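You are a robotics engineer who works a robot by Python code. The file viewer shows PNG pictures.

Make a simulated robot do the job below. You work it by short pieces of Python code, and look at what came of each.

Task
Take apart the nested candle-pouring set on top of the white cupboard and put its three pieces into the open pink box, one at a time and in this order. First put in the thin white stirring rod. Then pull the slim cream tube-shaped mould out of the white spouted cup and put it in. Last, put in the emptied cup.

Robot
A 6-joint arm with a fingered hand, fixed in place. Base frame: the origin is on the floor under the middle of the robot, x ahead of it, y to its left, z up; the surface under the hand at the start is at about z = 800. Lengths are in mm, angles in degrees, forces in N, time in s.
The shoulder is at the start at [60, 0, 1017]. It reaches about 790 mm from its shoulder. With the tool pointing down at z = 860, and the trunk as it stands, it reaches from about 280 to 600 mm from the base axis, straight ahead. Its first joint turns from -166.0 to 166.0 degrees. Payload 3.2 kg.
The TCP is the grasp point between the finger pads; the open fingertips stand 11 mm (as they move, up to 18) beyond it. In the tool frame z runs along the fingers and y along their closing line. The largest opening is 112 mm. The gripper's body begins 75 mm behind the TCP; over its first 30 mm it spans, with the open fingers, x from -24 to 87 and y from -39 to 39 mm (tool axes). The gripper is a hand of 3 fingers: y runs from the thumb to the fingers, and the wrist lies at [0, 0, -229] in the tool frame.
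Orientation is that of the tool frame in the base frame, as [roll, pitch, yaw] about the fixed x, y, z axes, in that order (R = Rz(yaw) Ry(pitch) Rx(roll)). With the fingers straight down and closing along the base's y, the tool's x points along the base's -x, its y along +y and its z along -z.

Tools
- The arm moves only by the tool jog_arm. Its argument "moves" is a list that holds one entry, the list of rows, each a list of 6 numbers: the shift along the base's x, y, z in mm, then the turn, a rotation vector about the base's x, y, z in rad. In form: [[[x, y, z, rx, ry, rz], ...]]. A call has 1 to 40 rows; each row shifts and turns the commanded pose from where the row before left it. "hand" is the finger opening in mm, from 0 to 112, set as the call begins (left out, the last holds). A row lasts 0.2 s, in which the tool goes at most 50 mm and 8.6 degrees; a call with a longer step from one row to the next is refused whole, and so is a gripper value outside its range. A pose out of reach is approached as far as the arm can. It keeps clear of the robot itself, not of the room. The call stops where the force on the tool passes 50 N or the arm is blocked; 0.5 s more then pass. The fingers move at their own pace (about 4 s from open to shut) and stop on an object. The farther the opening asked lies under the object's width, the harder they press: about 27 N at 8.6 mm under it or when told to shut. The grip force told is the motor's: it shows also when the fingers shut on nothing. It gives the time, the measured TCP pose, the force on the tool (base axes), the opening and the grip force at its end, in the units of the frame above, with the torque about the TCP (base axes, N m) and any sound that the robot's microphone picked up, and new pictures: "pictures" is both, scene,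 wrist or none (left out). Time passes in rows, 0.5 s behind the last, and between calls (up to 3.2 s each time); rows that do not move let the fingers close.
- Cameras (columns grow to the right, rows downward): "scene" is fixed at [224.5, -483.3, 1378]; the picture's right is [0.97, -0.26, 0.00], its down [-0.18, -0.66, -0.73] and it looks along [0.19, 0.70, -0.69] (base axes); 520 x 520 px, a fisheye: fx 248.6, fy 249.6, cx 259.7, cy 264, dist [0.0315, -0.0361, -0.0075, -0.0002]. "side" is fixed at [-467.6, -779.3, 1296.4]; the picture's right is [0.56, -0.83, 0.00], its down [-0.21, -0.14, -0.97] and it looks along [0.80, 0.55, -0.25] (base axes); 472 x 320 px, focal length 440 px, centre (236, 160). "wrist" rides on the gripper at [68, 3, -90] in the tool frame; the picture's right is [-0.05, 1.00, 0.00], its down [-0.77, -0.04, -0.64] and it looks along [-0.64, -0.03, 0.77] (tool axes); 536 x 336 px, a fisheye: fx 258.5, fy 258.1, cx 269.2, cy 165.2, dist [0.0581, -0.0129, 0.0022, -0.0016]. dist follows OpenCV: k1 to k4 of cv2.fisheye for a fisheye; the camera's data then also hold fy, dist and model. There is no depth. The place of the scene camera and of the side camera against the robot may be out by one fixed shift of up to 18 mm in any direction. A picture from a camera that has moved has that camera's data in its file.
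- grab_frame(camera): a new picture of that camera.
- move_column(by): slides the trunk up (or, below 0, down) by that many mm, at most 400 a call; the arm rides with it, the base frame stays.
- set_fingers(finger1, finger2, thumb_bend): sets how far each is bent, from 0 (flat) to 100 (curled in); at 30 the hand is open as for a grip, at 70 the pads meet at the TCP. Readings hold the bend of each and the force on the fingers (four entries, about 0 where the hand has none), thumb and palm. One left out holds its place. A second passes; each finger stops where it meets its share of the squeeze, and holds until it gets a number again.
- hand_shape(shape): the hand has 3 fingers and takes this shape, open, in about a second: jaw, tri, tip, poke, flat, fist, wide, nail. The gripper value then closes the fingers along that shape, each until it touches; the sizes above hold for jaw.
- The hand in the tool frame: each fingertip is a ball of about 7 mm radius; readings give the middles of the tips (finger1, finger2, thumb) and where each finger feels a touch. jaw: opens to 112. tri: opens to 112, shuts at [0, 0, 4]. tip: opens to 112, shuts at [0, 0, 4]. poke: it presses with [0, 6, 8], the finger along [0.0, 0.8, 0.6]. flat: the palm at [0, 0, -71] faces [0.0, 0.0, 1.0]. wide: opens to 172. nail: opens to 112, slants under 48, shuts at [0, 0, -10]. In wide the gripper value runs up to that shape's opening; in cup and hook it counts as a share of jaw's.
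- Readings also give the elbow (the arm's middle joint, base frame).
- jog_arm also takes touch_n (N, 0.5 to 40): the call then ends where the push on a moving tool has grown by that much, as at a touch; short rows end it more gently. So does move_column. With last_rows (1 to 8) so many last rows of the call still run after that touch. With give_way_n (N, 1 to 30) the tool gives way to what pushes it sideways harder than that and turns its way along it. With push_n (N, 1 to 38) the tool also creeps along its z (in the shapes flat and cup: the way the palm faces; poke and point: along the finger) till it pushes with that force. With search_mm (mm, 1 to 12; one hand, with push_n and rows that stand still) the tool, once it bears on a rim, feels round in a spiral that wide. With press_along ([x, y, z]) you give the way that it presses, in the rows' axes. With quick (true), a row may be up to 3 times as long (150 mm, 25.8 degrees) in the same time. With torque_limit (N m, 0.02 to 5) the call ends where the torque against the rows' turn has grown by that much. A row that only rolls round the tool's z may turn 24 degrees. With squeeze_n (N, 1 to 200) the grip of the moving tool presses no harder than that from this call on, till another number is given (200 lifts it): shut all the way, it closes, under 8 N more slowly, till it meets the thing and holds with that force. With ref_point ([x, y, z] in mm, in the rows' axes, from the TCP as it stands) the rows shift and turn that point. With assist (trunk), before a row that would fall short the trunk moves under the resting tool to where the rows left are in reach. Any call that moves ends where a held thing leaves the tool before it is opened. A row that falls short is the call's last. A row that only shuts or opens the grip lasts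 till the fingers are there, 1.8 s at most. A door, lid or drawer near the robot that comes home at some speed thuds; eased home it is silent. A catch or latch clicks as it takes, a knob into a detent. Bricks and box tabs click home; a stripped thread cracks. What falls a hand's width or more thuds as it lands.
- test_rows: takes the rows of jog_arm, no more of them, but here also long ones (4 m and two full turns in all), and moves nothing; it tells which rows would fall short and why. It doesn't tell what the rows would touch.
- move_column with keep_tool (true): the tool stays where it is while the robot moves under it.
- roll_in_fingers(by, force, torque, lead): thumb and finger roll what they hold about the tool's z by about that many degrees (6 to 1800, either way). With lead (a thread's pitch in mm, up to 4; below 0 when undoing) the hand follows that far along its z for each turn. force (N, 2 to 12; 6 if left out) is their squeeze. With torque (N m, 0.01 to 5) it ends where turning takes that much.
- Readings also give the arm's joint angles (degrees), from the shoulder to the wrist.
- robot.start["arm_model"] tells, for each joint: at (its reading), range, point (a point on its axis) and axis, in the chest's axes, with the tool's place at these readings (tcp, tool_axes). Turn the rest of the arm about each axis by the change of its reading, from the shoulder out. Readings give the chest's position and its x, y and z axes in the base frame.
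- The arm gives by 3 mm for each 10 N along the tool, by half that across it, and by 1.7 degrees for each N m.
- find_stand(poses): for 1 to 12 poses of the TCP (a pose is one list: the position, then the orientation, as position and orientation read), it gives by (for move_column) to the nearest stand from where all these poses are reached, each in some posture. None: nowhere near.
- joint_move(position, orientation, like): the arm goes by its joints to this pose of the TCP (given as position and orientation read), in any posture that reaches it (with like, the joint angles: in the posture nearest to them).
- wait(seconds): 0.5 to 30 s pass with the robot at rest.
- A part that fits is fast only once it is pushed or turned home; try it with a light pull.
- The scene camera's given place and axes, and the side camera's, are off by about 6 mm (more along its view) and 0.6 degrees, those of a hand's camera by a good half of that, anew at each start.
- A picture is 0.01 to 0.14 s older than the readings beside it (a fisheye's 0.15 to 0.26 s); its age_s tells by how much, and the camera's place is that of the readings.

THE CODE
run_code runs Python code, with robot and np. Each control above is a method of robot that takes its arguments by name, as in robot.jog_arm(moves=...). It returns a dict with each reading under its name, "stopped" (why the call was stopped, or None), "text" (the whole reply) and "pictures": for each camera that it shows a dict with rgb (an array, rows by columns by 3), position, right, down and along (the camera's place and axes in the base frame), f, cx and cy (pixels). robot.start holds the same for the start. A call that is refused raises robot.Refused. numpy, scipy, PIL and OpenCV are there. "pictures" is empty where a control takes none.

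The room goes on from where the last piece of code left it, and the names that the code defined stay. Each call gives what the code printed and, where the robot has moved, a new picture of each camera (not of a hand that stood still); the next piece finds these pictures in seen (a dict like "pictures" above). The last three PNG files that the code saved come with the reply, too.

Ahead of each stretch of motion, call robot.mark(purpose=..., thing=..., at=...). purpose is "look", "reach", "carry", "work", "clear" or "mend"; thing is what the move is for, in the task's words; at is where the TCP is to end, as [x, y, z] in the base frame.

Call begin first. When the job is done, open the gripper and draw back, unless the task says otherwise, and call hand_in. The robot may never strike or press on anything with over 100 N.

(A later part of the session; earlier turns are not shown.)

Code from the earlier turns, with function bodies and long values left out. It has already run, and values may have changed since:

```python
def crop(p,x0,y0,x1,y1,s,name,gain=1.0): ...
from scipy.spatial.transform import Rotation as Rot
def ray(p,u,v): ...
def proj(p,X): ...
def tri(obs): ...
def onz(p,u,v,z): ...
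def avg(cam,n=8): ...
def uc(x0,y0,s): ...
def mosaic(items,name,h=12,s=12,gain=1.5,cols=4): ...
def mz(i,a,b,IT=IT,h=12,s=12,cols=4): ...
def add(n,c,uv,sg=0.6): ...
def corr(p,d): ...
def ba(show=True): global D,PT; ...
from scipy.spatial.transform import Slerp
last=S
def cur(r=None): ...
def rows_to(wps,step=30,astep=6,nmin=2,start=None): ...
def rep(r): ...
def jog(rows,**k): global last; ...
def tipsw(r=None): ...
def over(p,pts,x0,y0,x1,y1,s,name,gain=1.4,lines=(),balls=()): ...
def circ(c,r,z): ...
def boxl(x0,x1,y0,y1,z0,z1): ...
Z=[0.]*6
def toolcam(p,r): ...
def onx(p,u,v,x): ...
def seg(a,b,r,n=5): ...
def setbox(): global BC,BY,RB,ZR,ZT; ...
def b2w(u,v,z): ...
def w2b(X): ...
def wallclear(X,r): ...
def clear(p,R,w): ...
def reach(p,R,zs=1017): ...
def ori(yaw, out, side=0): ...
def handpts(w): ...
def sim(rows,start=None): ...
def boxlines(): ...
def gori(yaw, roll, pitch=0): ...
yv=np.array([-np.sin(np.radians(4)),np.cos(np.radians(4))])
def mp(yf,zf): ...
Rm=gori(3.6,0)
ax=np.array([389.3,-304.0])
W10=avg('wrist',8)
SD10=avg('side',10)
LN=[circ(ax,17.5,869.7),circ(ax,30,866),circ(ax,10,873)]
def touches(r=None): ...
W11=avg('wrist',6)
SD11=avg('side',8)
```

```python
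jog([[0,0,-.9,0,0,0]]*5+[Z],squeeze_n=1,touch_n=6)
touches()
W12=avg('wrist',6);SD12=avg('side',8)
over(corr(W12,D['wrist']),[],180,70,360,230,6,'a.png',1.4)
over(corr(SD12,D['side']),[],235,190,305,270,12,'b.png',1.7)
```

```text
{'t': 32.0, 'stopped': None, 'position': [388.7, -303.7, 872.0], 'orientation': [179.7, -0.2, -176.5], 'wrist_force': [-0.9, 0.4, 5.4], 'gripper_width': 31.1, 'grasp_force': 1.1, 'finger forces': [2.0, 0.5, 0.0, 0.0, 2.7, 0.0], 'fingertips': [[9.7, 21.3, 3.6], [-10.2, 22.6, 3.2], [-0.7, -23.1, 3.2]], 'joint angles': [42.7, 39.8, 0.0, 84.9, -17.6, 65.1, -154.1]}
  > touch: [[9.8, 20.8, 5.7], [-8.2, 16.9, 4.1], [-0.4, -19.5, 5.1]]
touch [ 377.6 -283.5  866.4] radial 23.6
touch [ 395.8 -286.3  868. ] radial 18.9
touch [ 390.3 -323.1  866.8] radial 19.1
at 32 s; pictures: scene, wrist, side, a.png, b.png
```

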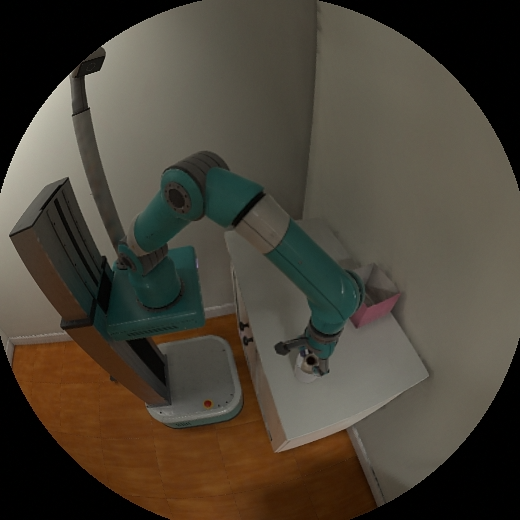

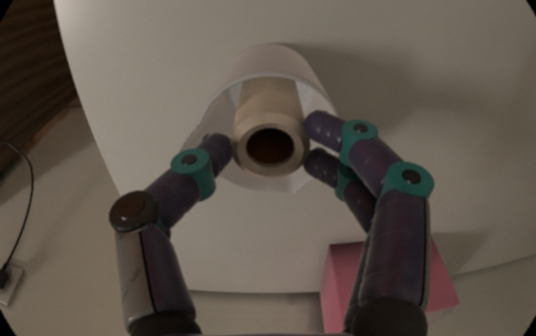

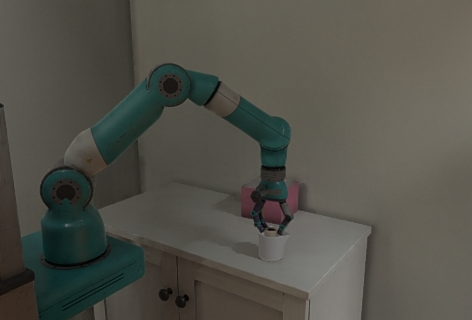

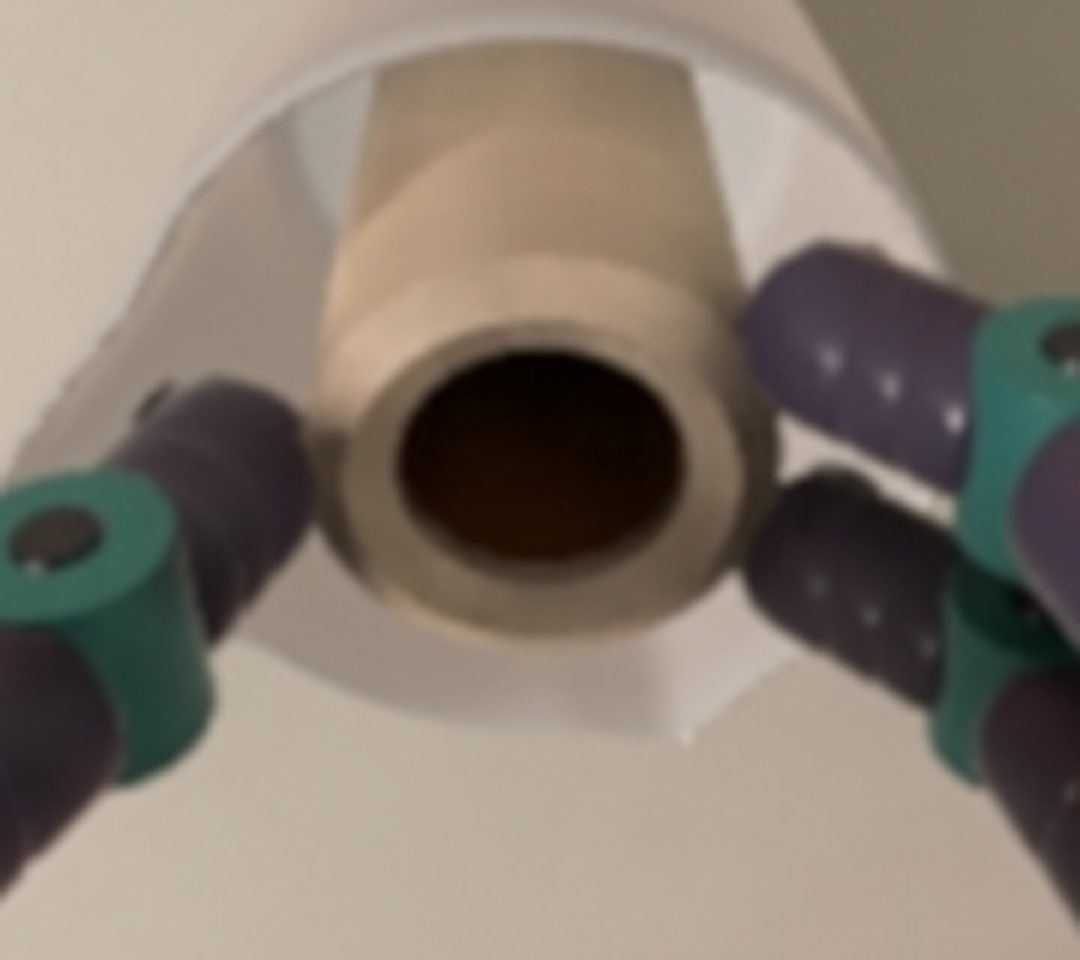

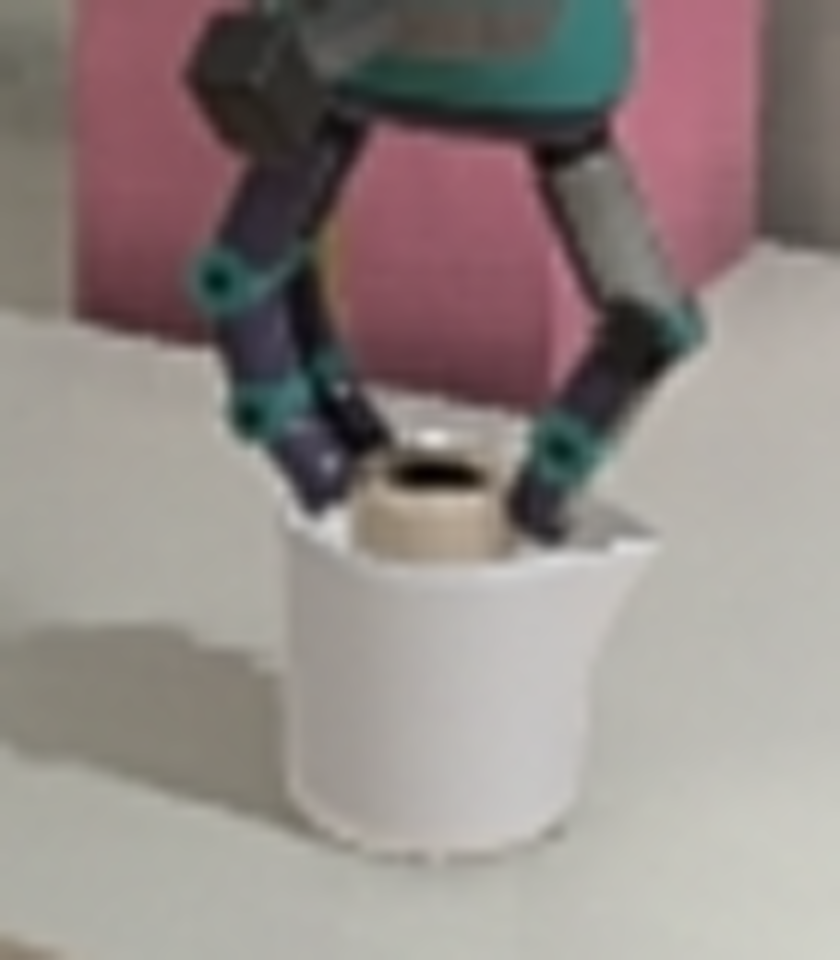

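```python
robot.mark(purpose='work',thing='slim cream tube-shaped mould',at=[389,-304,960])
jog([Z]*3,hand=0,squeeze_n=7.5)
jog([[0,0,2,0,0,0],[0,0,4,0,0,0],[0,0,6,0,0,0],[0,0,7,0,0,0],[0,0,6,0,0,0]])
W13=avg('wrist',6);SD13=avg('side',8);L13=last
over(corr(W13,D['wrist']),[],180,40,360,200,6,'a.png',1.4)
over(corr(SD13,D['side']),[],235,190,305,270,12,'b.png',1.7)
```

```text
{'t': 32.7, 'stopped': None, 'position': [388.7, -303.9, 871.6], 'orientation': [179.7, -0.2, -176.5], 'wrist_force': [0.2, -0.6, 2.2], 'gripper_width': 29.6, 'grasp_force': 7.3, 'finger forces': [3.0, 3.2, 0.1, 0.0, 6.7, 0.0], 'fingertips': [[9.7, 21.3, 3.6], [-9.4, 20.9, 4.4], [0.3, -21.6, 2.9]], 'joint angles': [42.7, 39.9, 0.0, 84.9, -17.6, 65.1, -154.1]}
  > touch: [[6.9, 17.0, 4.0], [-8.4, 16.2, 4.2], [1.1, -16.7, 3.2]]
{'t': 34.1, 'stopped': None, 'position': [390.8, -303.8, 895.7], 'orientation': [179.6, -0.2, -176.5], 'wrist_force': [0.1, -0.3, -0.4], 'gripper_width': 28.7, 'grasp_force': 7.4, 'finger forces': [2.8, 3.1, 0.1, 0.1, 5.8, 0.0], 'fingertips': [[9.7, 21.3, 3.6], [-9.4, 20.9, 4.4], [0.4, -21.1, 3.1]], 'joint angles': [42.6, 38.1, 0.0, 82.8, -19.2, 69.9, -155.6]}
  > touch: [[6.4, 17.0, 3.9], [-8.6, 16.0, 3.5], [1.4, -15.7, 2.9]]
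at 34 s; pictures: scene, wrist, side, a.png, b.png
```

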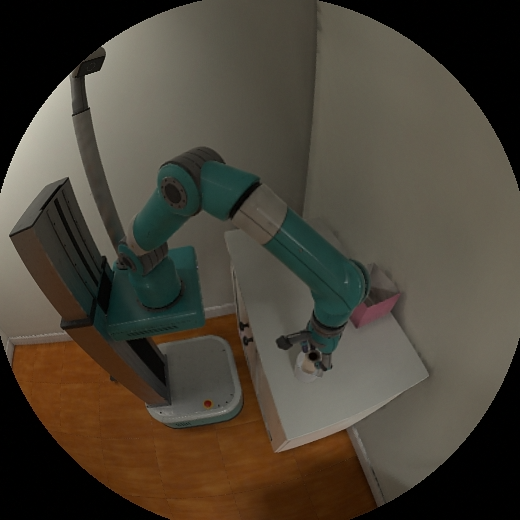

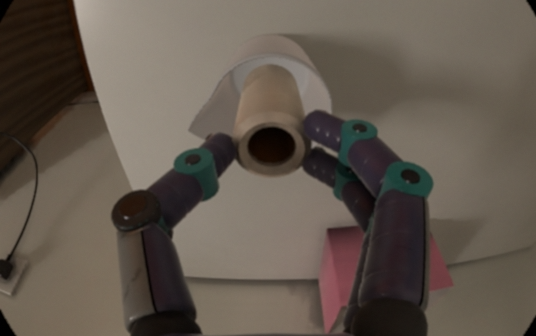

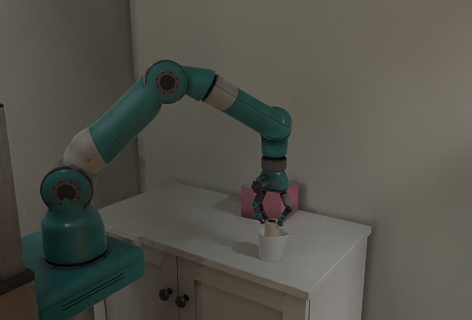

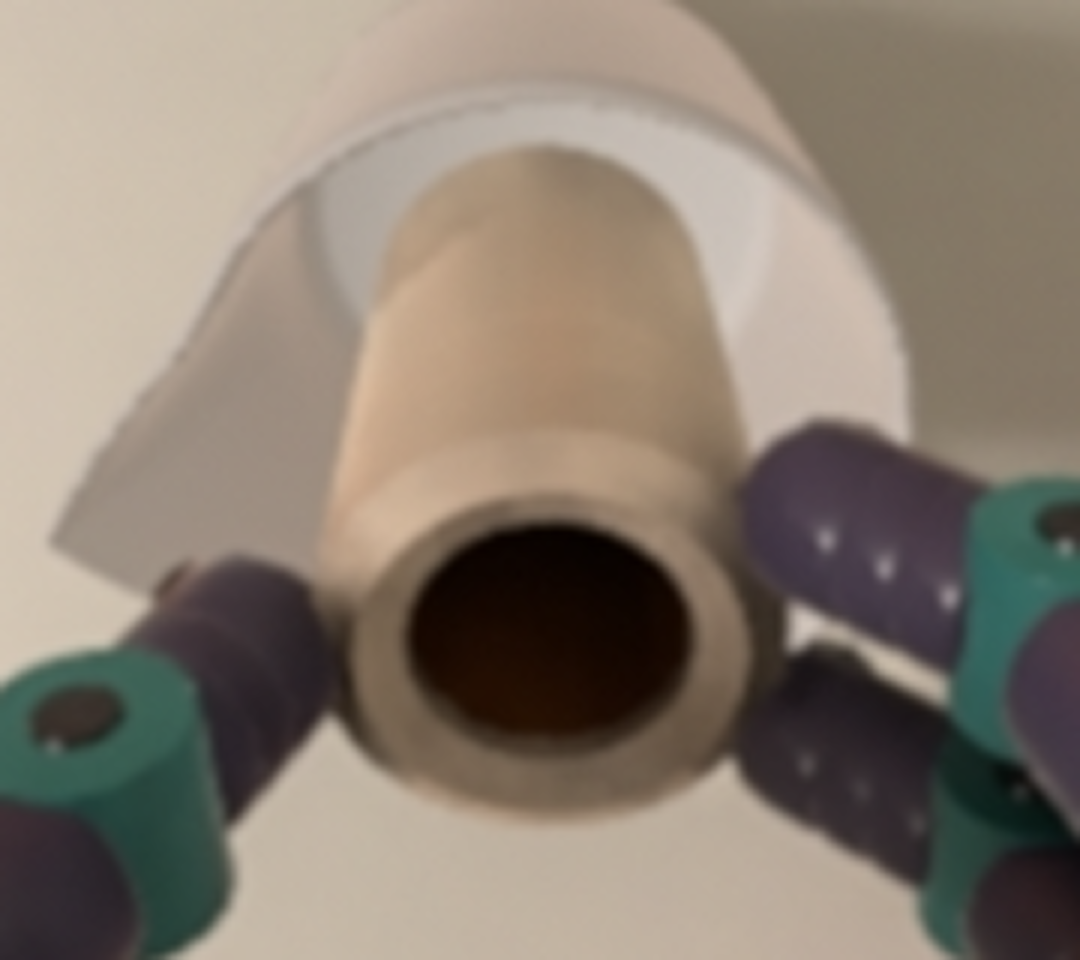

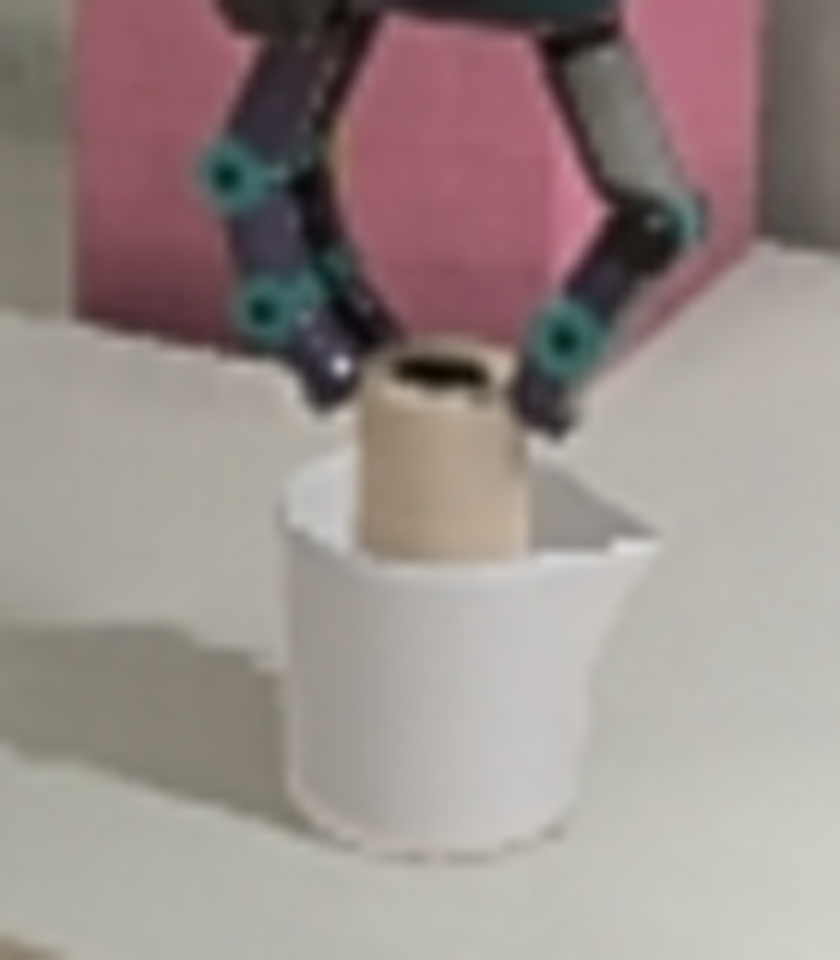

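```python
for x in(600,605,610,615):
    p_=np.array([x,-100,872.]);R_=ori(0,0);p,R=cur()
    print(round(reach(p_,R_)),robot.test_rows(moves=[[list(p_-p)+list((R_*R.inv()).as_rotvec())]])['text'].split('\n')[0][:120])
from scipy.optimize import differential_evolution
HM=handpts(39);HC=handpts(66)
def pose(u,v,z,yaw,out,side):return b2w(u,v,z),ori(yaw,out,side)
def terms(x):
    um,vm,ym,om,sm,uc_,vc,yc,oc,sc_=x
    pm,Rm_=pose(um,vm,872,ym,om,sm);pc,Rc=pose(uc_,vc,856,yc,oc,sc_)
    Xm=Rm_.apply(HM[:,:3])+pm;Xc=Rc.apply(HC[:,:3])+pc
    foot=w2b(Rm_.apply([0,0,68])+pm)[:2];qc=w2b(Xc)
    dm=np.hypot(np.maximum(np.linalg.norm(qc[:,:2]-foot,axis=1)-17,0),np.maximum(qc[:,2]-874,0))-HC[:,3]
    T=dict(hm=wallclear(Xm,HM[:,3]).min()+2,hc=wallclear(Xc,HC[:,3]).min()+2,mw=62-17-max(np.abs(foot).max(),abs(um),abs(vm)),cw=62-32-max(abs(uc_),abs(vc)),
      mc=np.hypot(uc_-foot[0],vc-foot[1])-49,hcm=dm.min(),mr=31-17-foot[0],cr=32-28.5-uc_)
    return T,reach(pm,Rm_),reach(pc,Rc),np.hypot(om,sm),np.hypot(oc,sc_),foot
def cost(x,wt):
    T,r1,r2,t1_,t2_,f=terms(x)
    return -min(T.values())+max(0,r1-550)+max(0,r2-550)+wt*t1_+.05*t2_
for nm,bm,by in(('near',[(-45,-25),(-20,20),(-40,20)],(-130,20)),('near2',[(-45,-25),(-20,20),(-40,20)],(-300,-130)),('left',[(-25,15),(20,45),(-130,-45)],(-130,20)),('left2',[(-25,15),(20,45),(-130,-45)],(-300,-130))):
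    o=differential_evolution(cost,bm+[(0,14),(-6,6),(-30,6),(-30,30),by,(0,20),(-10,10)],args=(.25,),maxiter=90,popsize=10,seed=1,polish=False)
    T=terms(o.x);print(nm,o.x.round(1),{k:round(float(v),1) for k,v in T[0].items()},np.round(T[1:5],1),T[5].round(1))
```

```text
556 every row is in reach
560 every row is in reach
565 would fall short: row 1 (row 1: the arm is stretched; short by 4.0 mm and 0.0 degrees; the last pose is in reach with th
570 would fall short: row 1 (row 1: the arm is stretched; short by 11.0 mm and 0.0 degrees; no clear posture reaches the las
near [ -38.7  -14.5   -9.8    3.2   -5.7   -2.7   23.6 -120.4    9.8   -1.1] {'hm': 6.4, 'hc': 6.2, 'mw': 6.3, 'cw': 6.4, 'mc': 6.2, 'hcm': 37.4, 'mr': 48.9, 'cr': 6.2} [549.8 549.5   6.5   9.8] [-34.9 -21.2]
near2 [ -40.1  -14.    -9.8    3.5   -4.    -1.3   24.8 -268.6    7.3   -9.8] {'hm': 5.8, 'hc': 4.7, 'mw': 4.9, 'cw': 5.2, 'mc': 6.7, 'hcm': 8.4, 'mr': 50.0, 'cr': 4.8} [549.6 549.4   5.3  12.2] [-36.  -18.8]
left [  -3.7   38.2 -103.6    9.    -0.3   -2.2  -22.8  -55.3   13.9   -4.1] {'hm': 5.7, 'hc': 5.7, 'mw': 6.8, 'cw': 7.2, 'mc': 12.3, 'hcm': 6.3, 'mr': 7.2, 'cr': 5.7} [550.  547.1   9.   14.5] [ 6.8 37.9]
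left2 [-3.000e+00  3.890e+01 -1.029e+02  9.200e+00  1.000e-01 -2.370e+01
 -6.300e+00 -1.799e+02  4.600e+00 -8.200e+00] {'hm': 6.0, 'hc': 6.1, 'mw': 6.1, 'cw': 6.3, 'mc': 6.1, 'hcm': 6.8, 'mr': 6.1, 'cr': 27.2} [550.  550.    9.2   9.4] [ 7.9 38.9]
at 34 s; pictures: scene, wrist, side
```

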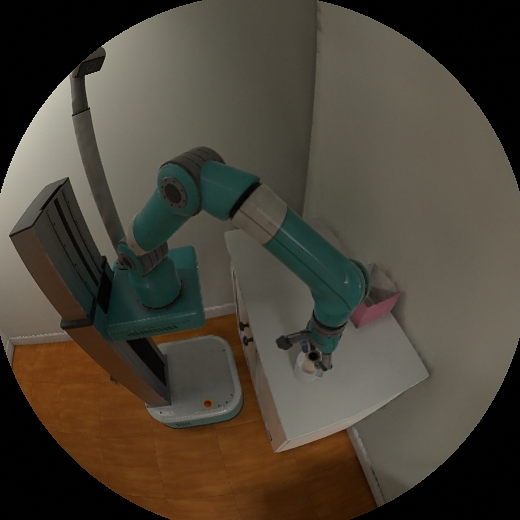

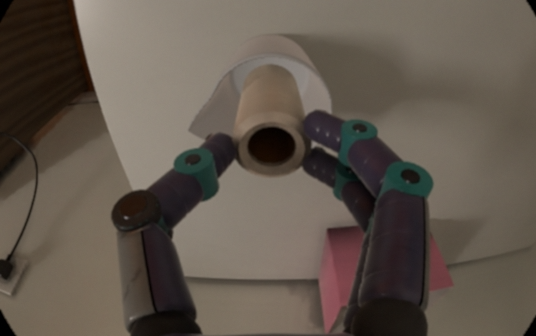

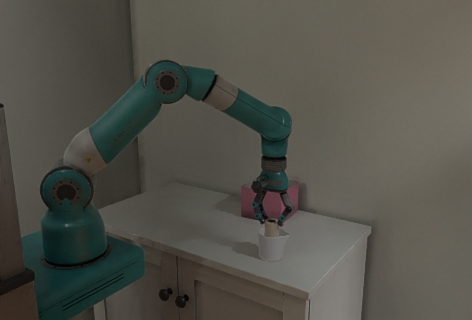

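```python
p,R=cur()
def mpose(uf,vf,zf,out,side,yaw=-10):
    R_=ori(yaw,out,side);return b2w(uf,vf,zf)-R_.apply([0,1,68]),R_
MO=np.array([[0,1,z] for z in(0,20,40,68)],float)
pe,Re=mpose(-30,-19,910,10,-4)
rows=rows_to([(p+[0,0,55],R,16),(p+[25,17,82],R,20),([490,-230,990],Slerp([0,1],Rot.concatenate([R,Re]))(.6)),(pe,Re)],step=22,astep=4)
dn=[mpose(-32,-19,870,7,-4),mpose(-35,-19.3,825,4,-4),mpose(-36,-19.3,804,3,-3.7)]
print([round(reach(*q)) for q in [(pe,Re)]+dn],[clear(*q,39)[0] for q in dn],[w2b(q[0]).round(1) for q in dn])
print(len(rows),robot.test_rows(moves=[rows+rows_to(dn,step=14,start=(pe,Re))])['text'])
print([(w2b(R_.apply([0,1,68])+p_).round()).tolist() for p_,R_ in sim(rows)])
robot.mark(purpose='carry',thing='slim cream tube-shaped mould',at=[float(v) for v in dn[-1][0]])
jog(rows)
W14=avg('wrist',6);SD14=avg('side',8);SC14=avg('scene',8);L14=last
p,R=cur();ML=[R.apply(circ([0,1],17,z))+p for z in(2,68)]
over(corr(W14,D['wrist']),[],120,0,460,260,3,'a.png',1.8,boxlines()+ML)
over(corr(SD14,D['side']),[],225,125,325,235,9,'b.png',1.7,ML)
```

```text
[551, 551, 552, 553] [np.float64(30.0), np.float64(7.7), np.float64(1.7)] [array([-40.4, -15.2, 937.4]), array([-39.9, -15.5, 892.7]), array([-39.7, -15.9, 871.8])]
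17 every row is in reach
fingertips at the last pose, as now bent (base frame): [[586.0, -158.0, 866.0], [606.0, -159.0, 868.0], [592.0, -200.0, 871.0]]
[[-254.0, -120.0, 834.0], [-254.0, -120.0, 845.0], [-254.0, -120.0, 861.0], [-254.0, -120.0, 876.0], [-251.0, -118.0, 891.0], [-235.0, -110.0, 906.0], [-218.0, -100.0, 912.0], [-199.0, -89.0, 917.0], [-179.0, -77.0, 920.0], [-157.0, -66.0, 922.0], [-136.0, -56.0, 922.0], [-116.0, -47.0, 922.0], [-95.0, -39.0, 921.0], [-74.0, -32.0, 918.0], [-52.0, -25.0, 915.0], [-37.0, -21.0, 912.0], [-30.0, -19.0, 910.0]]
{'t': 37.9, 'stopped': None, 'position': [591.8, -178.2, 976.2], 'orientation': [-177.3, 10.2, 175.4], 'wrist_force': [0.9, 0.2, 0.1], 'gripper_width': 28.5, 'grasp_force': 7.5, 'finger forces': [2.9, 3.0, 0.0, 0.0, 5.8, 0.0], 'fingertips': [[9.7, 21.3, 3.6], [-9.4, 20.9, 4.4], [0.4, -21.1, 3.1]], 'joint angles': [18.5, 53.2, 0.0, 36.7, -28.8, 95.1, -132.3]}
  > touch: [[6.9, 17.4, 4.0], [-8.0, 15.8, 4.4], [1.2, -15.7, 3.6]]
at 38 s; pictures: scene, wrist, side, a.png, b.png
```

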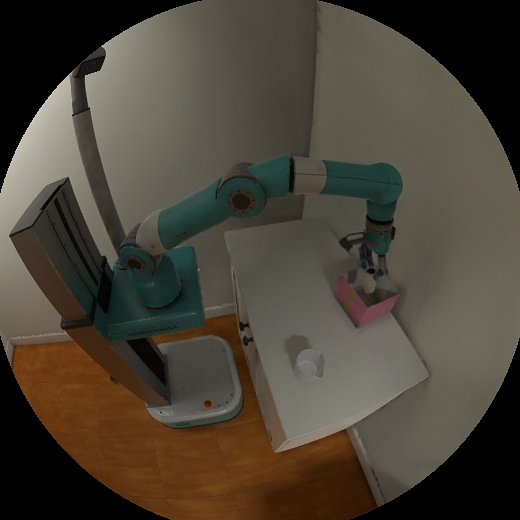

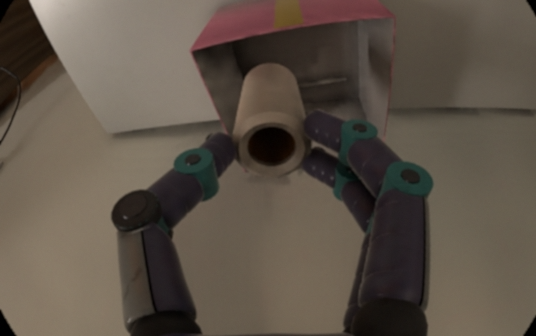

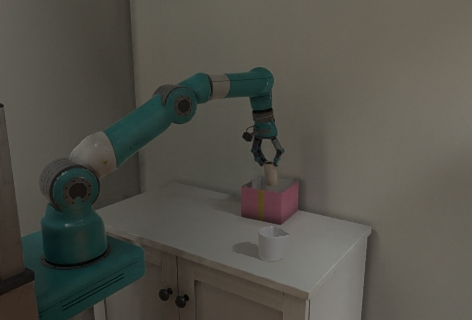

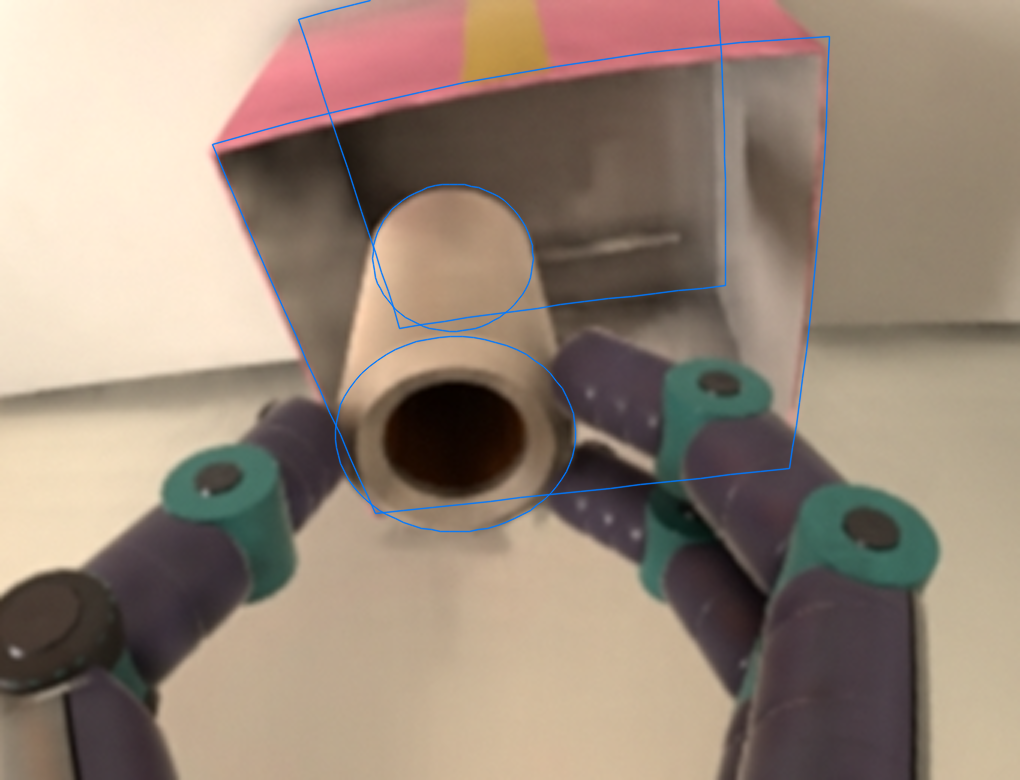

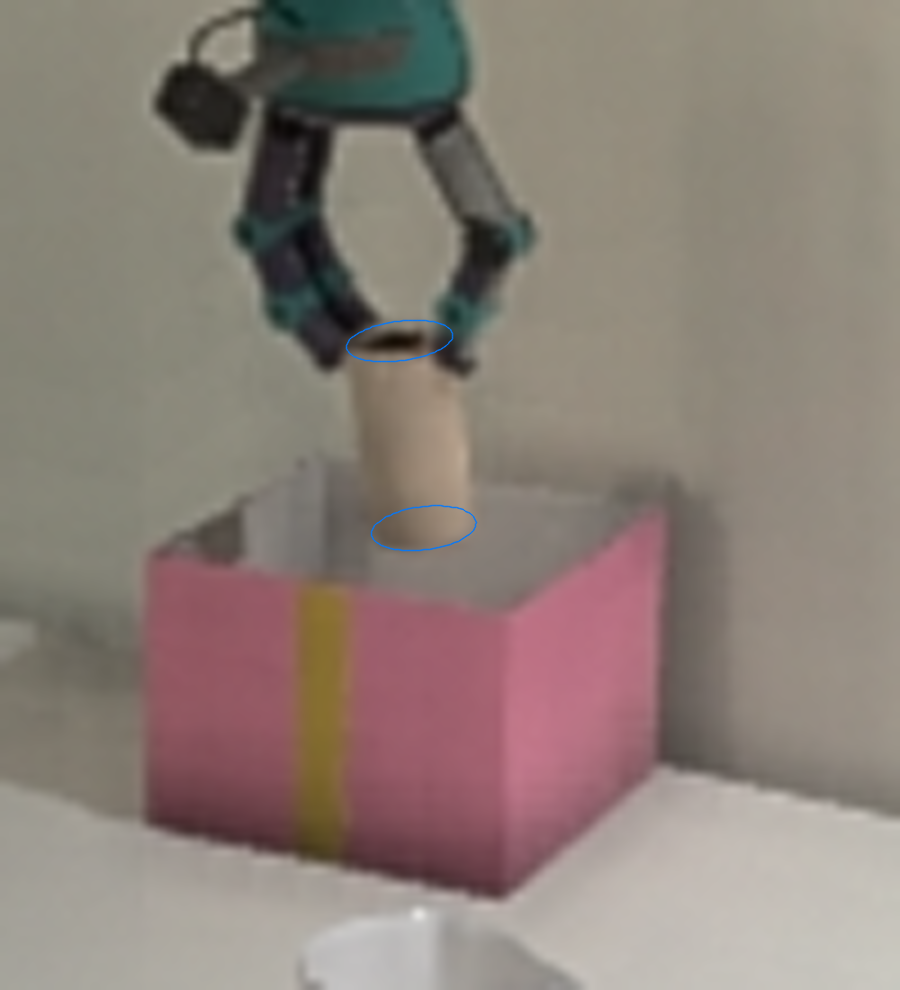

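```python
dn=[mpose(-32,-19,870,7,-4),mpose(-35.3,-19.3,815,3.4,-3.7),mpose(-35.8,-19.3,802,2.8,-3.5)]
r=jog(rows_to(dn[:2],step=16,astep=3))
if not r['stopped'] and np.linalg.norm(r['wrist_force'])<3:
    jog(rows_to(dn[2:],step=2.2),touch_n=2.2)
p,R=cur();print(w2b(p),w2b(R.apply([0,1,68])+p),clear(p,R,39))
W15=avg('wrist',6);SC15=avg('scene',8)
over(corr(W15,D['wrist']),[],0,0,536,336,2,'a.png',1.8,boxlines())
crop(SC15,320,235,410,335,10,'b.png',1.8)
```

```text
{'t': 39.9, 'stopped': None, 'position': [594.8, -179.3, 883.7], 'orientation': [-177.1, 4.3, 175.0], 'wrist_force': [0.7, -0.5, -0.4], 'gripper_width': 28.5, 'grasp_force': 7.5, 'finger forces': [3.0, 3.1, 0.0, 0.0, 5.7, 0.0], 'fingertips': [[9.7, 21.3, 3.6], [-9.4, 20.9, 4.4], [0.4, -21.1, 3.1]], 'joint angles': [17.8, 64.0, 0.0, 34.4, -29.1, 91.6, -129.6]}
  > touch: [[7.1, 17.1, 4.1], [-8.5, 15.8, 4.8], [1.0, -16.3, 2.7]]
{'t': 41.9, 'stopped': "stopped in row 8: the force on the tool changed by as much as was asked; the commanded pose now lies on the row's line, as far along as the tool got", 'position': [593.4, -179.1, 874.0], 'orientation': [-177.4, 3.8, 175.4], 'wrist_force': [0.8, 0.1, 1.7], 'gripper_width': 28.5, 'grasp_force': 7.2, 'finger forces': [2.9, 3.2, 0.0, 0.0, 6.0, 0.0], 'fingertips': [[9.7, 21.3, 3.6], [-9.4, 20.9, 4.4], [0.4, -21.1, 3.1]], 'joint angles': [17.9, 65.2, 0.0, 33.8, -28.9, 91.4, -130.0]}
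  > touch: [[6.5, 16.6, 4.3], [-7.6, 15.9, 4.5], [1.0, -15.5, 2.5]]
  > stopped in row 8: the force on the tool changed by as much as was asked; the commanded pose now lies on the row's line, as far along as the tool got
[-40.51713173 -15.34954166 874.        ] [-36.43280904 -18.17150222 806.17408425] (np.float64(2.6), array([  0., -37., -26.]), np.float64(861.2))
at 42 s; pictures: scene, wrist, side, a.png, b.png
```

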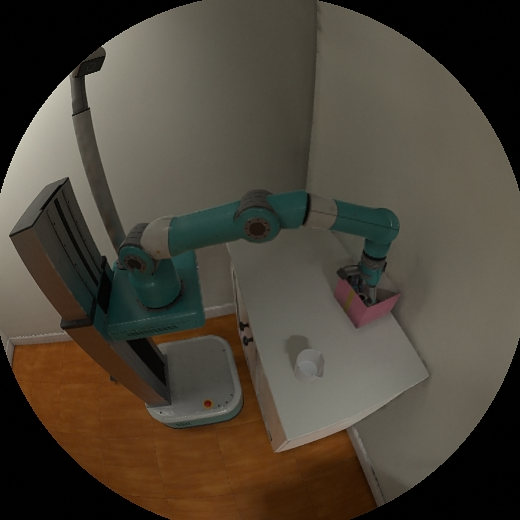

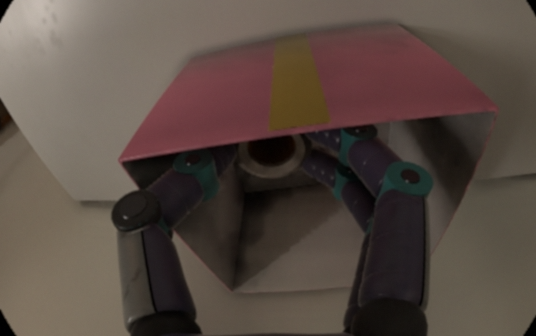

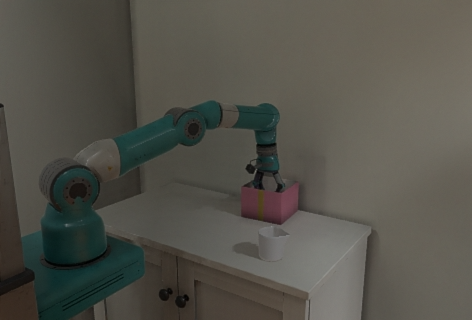

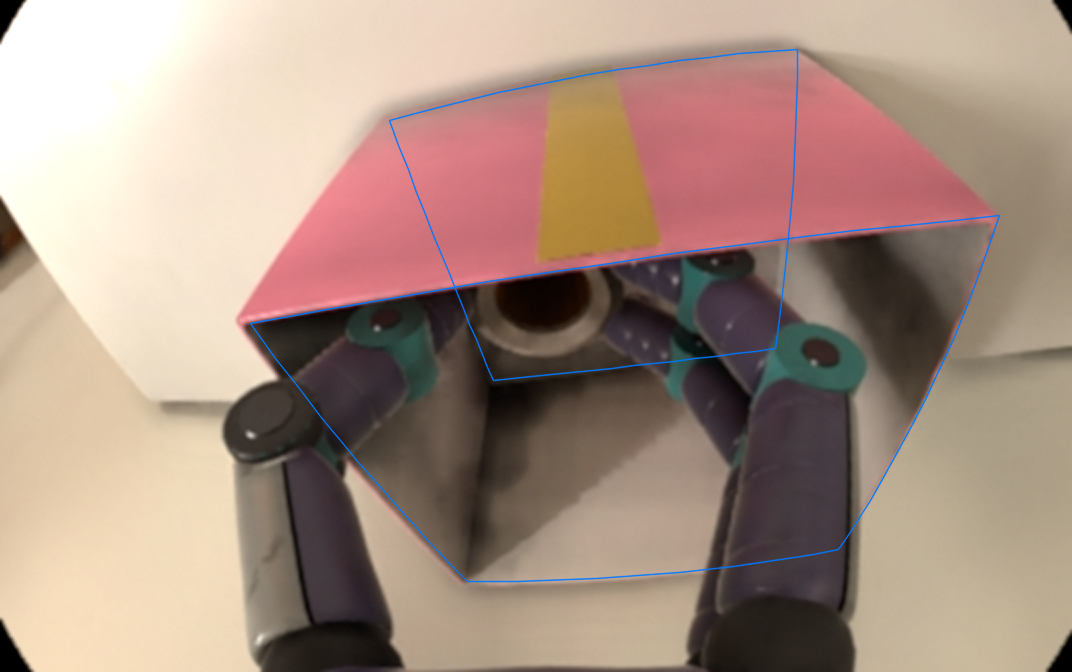

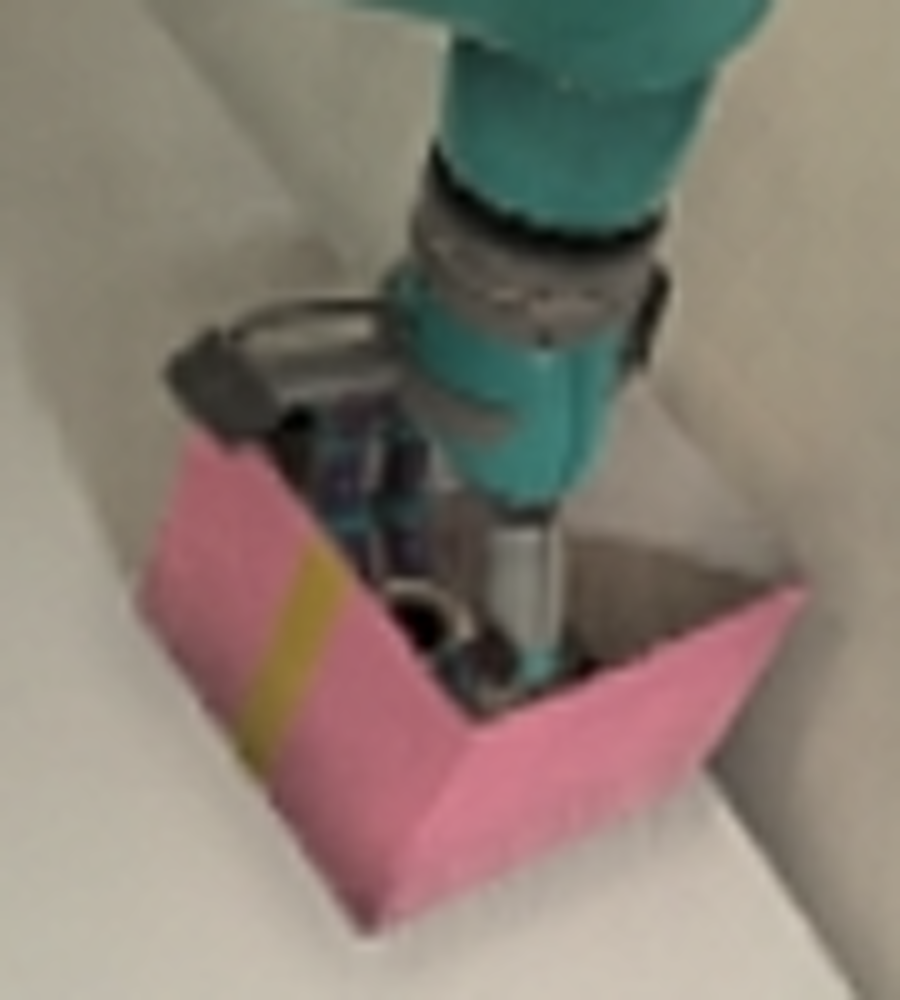

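```python
robot.mark(purpose='clear',thing='slim cream tube-shaped mould',at=[float(v) for v in b2w(-42,-13,925)])
jog([[1,-.1,0,0,0,0],[1,-.1,0,0,0,0],Z],hand=40)
p,R=cur()
rows=rows_to([(p+[0,.5,18],ori(-10,5,-3.5),9),(b2w(-42,-13,925),ori(-12,8,-3))],step=16,astep=4)
print([clear(*q,40)[0] for q in sim(rows)],[round(reach(*q)) for q in sim(rows)])
assert max(last['finger forces'])<1
jog(rows)
W16=avg('wrist',6);SC16=avg('scene',8);L16=last
over(corr(W16,D['wrist']),[],0,0,536,336,2,'a.png',1.8,boxlines()+[circ(b2w(-36.4,-18.5,0),10,875)])
crop(SC16,320,235,410,335,10,'b.png',1.8)
```

```text
{'t': 42.9, 'stopped': None, 'position': [597.9, -179.9, 874.7], 'orientation': [-177.4, 3.8, 175.4], 'wrist_force': [-0.2, 0.0, 0.4], 'gripper_width': 38.0, 'grasp_force': 0.1, 'finger forces': [0.0, 0.0, 0.1, 0.0, 0.0, 0.1], 'fingertips': [[9.9, 25.8, 3.9], [-10.5, 25.8, 4.4], [-0.1, -26.9, 3.7]], 'joint angles': [17.9, 67.3, 0.0, 29.5, -30.2, 94.3, -131.2]}
[np.float64(2.0), np.float64(3.2), np.float64(5.9), np.float64(10.0), np.float64(11.9), np.float64(15.9), np.float64(19.3)] [556, 555, 553, 551, 548, 545, 543]
{'t': 44.7, 'stopped': None, 'position': [588.5, -175.5, 926.1], 'orientation': [-178.3, 8.4, 172.8], 'wrist_force': [-0.2, 0.0, -0.8], 'gripper_width': 39.2, 'grasp_force': 0.1, 'finger forces': [0.1, 0.0, 0.0, 0.0, 0.0, 0.1], 'fingertips': [[9.9, 25.8, 3.9], [-9.7, 26.6, 3.8], [-0.1, -26.9, 3.7]], 'joint angles': [18.4, 54.4, 0.0, 45.2, -24.8, 85.3, -125.8]}
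at 45 s; pictures: scene, wrist, side, a.png, b.png
```

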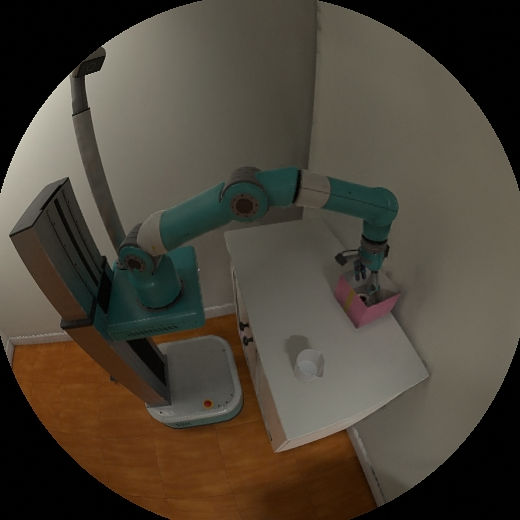

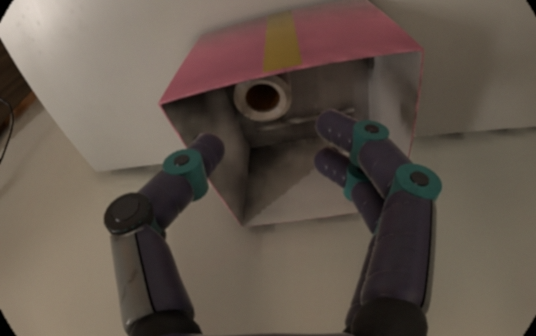

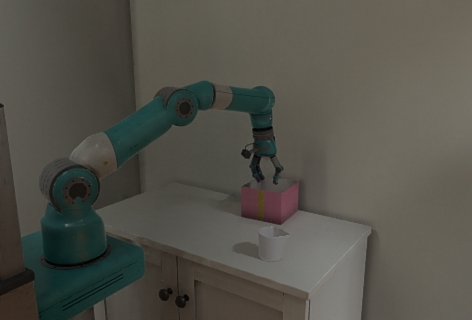

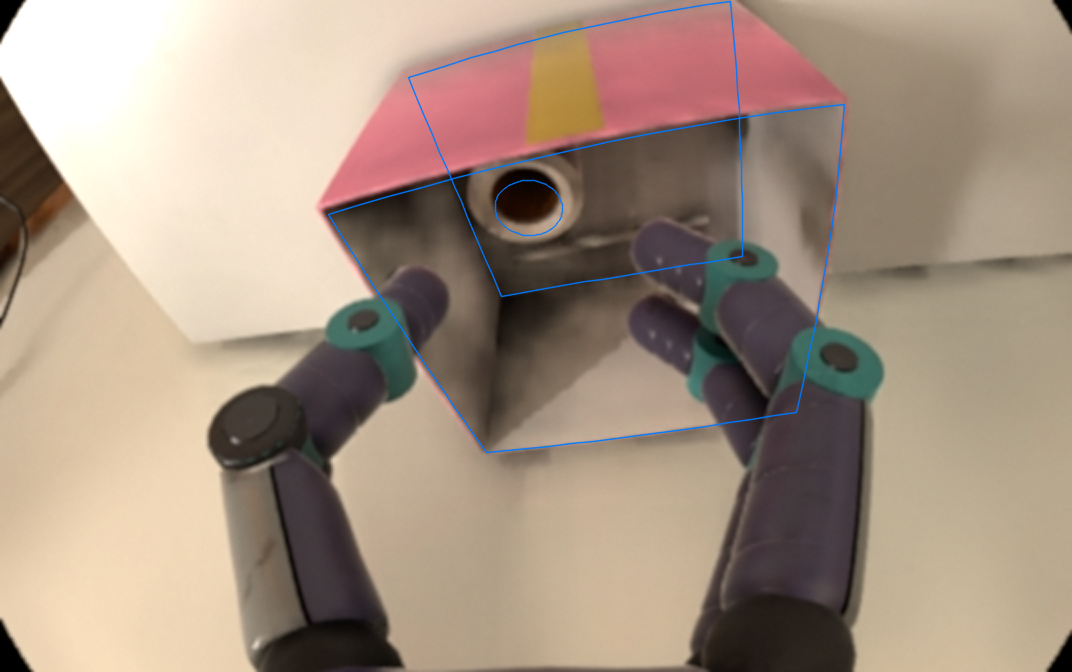

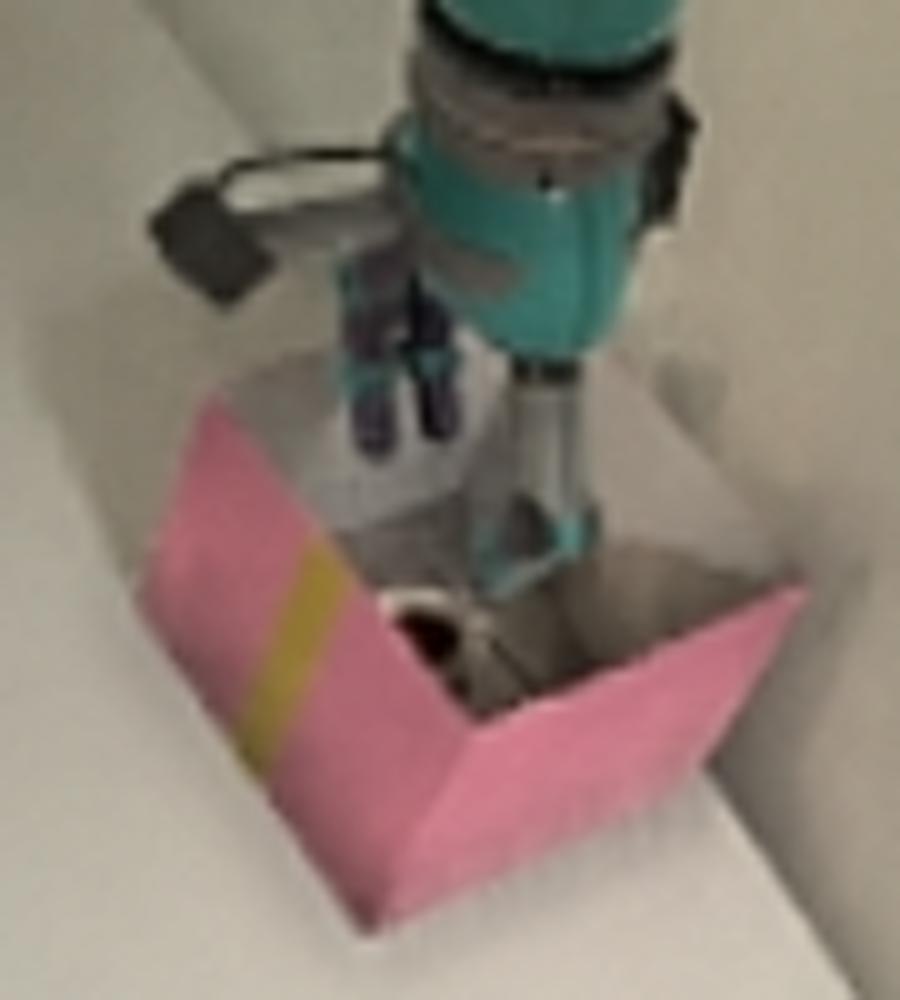

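```python
Rcp=ori(-116,10.5,-1);Rcg=Rot.from_euler('z',10,degrees=True)*Rcp
cax=np.array([389.6,-304.6])
pg=np.r_[cax,850.5]-Rcg.apply([0,.3,4])
pp_=b2w(-1.5,25.3,853)-Rcp.apply([0,.3,4])
print(pg,reach(pp_,Rcp),[clear(pp_,Rcp,w_) for w_ in(58,68)])
p,R=cur()
rows=rows_to([([490,-235,940],Slerp([0,1],Rot.concatenate([R,Rcg]))(.5)),(pg+[4,3,52],Rcg),(pg+[0,0,34],Rcg,14)],step=26,astep=7.2)
print(len(rows),robot.test_rows(moves=[rows+[[0,0,-34,0,0,0]]])['text'],min(clear(*q,80)[0] for q in sim(rows)))
robot.mark(purpose='reach',thing='white spouted cup',at=[float(v) for v in pg])
jog(rows,hand=78)
W17=avg('wrist',6);SD17=avg('side',8);SC17=avg('scene',6);L17=last
LN=[circ(cax,31,865.5),circ(cax,29,802)]
over(corr(W17,D['wrist']),[],130,0,410,220,4,'a.png',1.4,LN,tipsw())
over(corr(SD17,D['side']),[],235,190,305,270,12,'b.png',1.7,LN)
over(corr(SC17,D['scene']),[],270,315,350,395,12,'c.png',1.5,LN)
```

```text
[ 388.58844075 -304.66620849  854.38102619] 546.532615955092 [(np.float64(3.3), array([  0., -43., -39.]), np.float64(839.9)), (np.float64(2.3), array([  0., -44., -39.]), np.float64(839.0))]
17 every row is in reach
fingertips at the last pose, as now bent (base frame): [[418.0, -302.0, 854.0], [415.0, -322.0, 853.0], [365.0, -302.0, 844.0]] 20.5
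{'t': 48.6, 'stopped': None, 'position': [390.3, -305.7, 888.1], 'orientation': [169.6, -3.7, 79.6], 'wrist_force': [0.2, 0.1, 0.0], 'gripper_width': 76.3, 'grasp_force': 0.1, 'finger forces': [0.0, 0.0, 0.0, 0.1, 0.1, 0.1], 'fingertips': [[9.5, 45.5, 4.3], [-10.6, 45.7, 4.4], [-0.1, -46.3, 5.1]], 'joint angles': [47.5, 34.5, 0.0, 92.4, -2.4, 55.6, -59.5]}
at 49 s; pictures: scene, wrist, side, a.png, b.png, c.png
```

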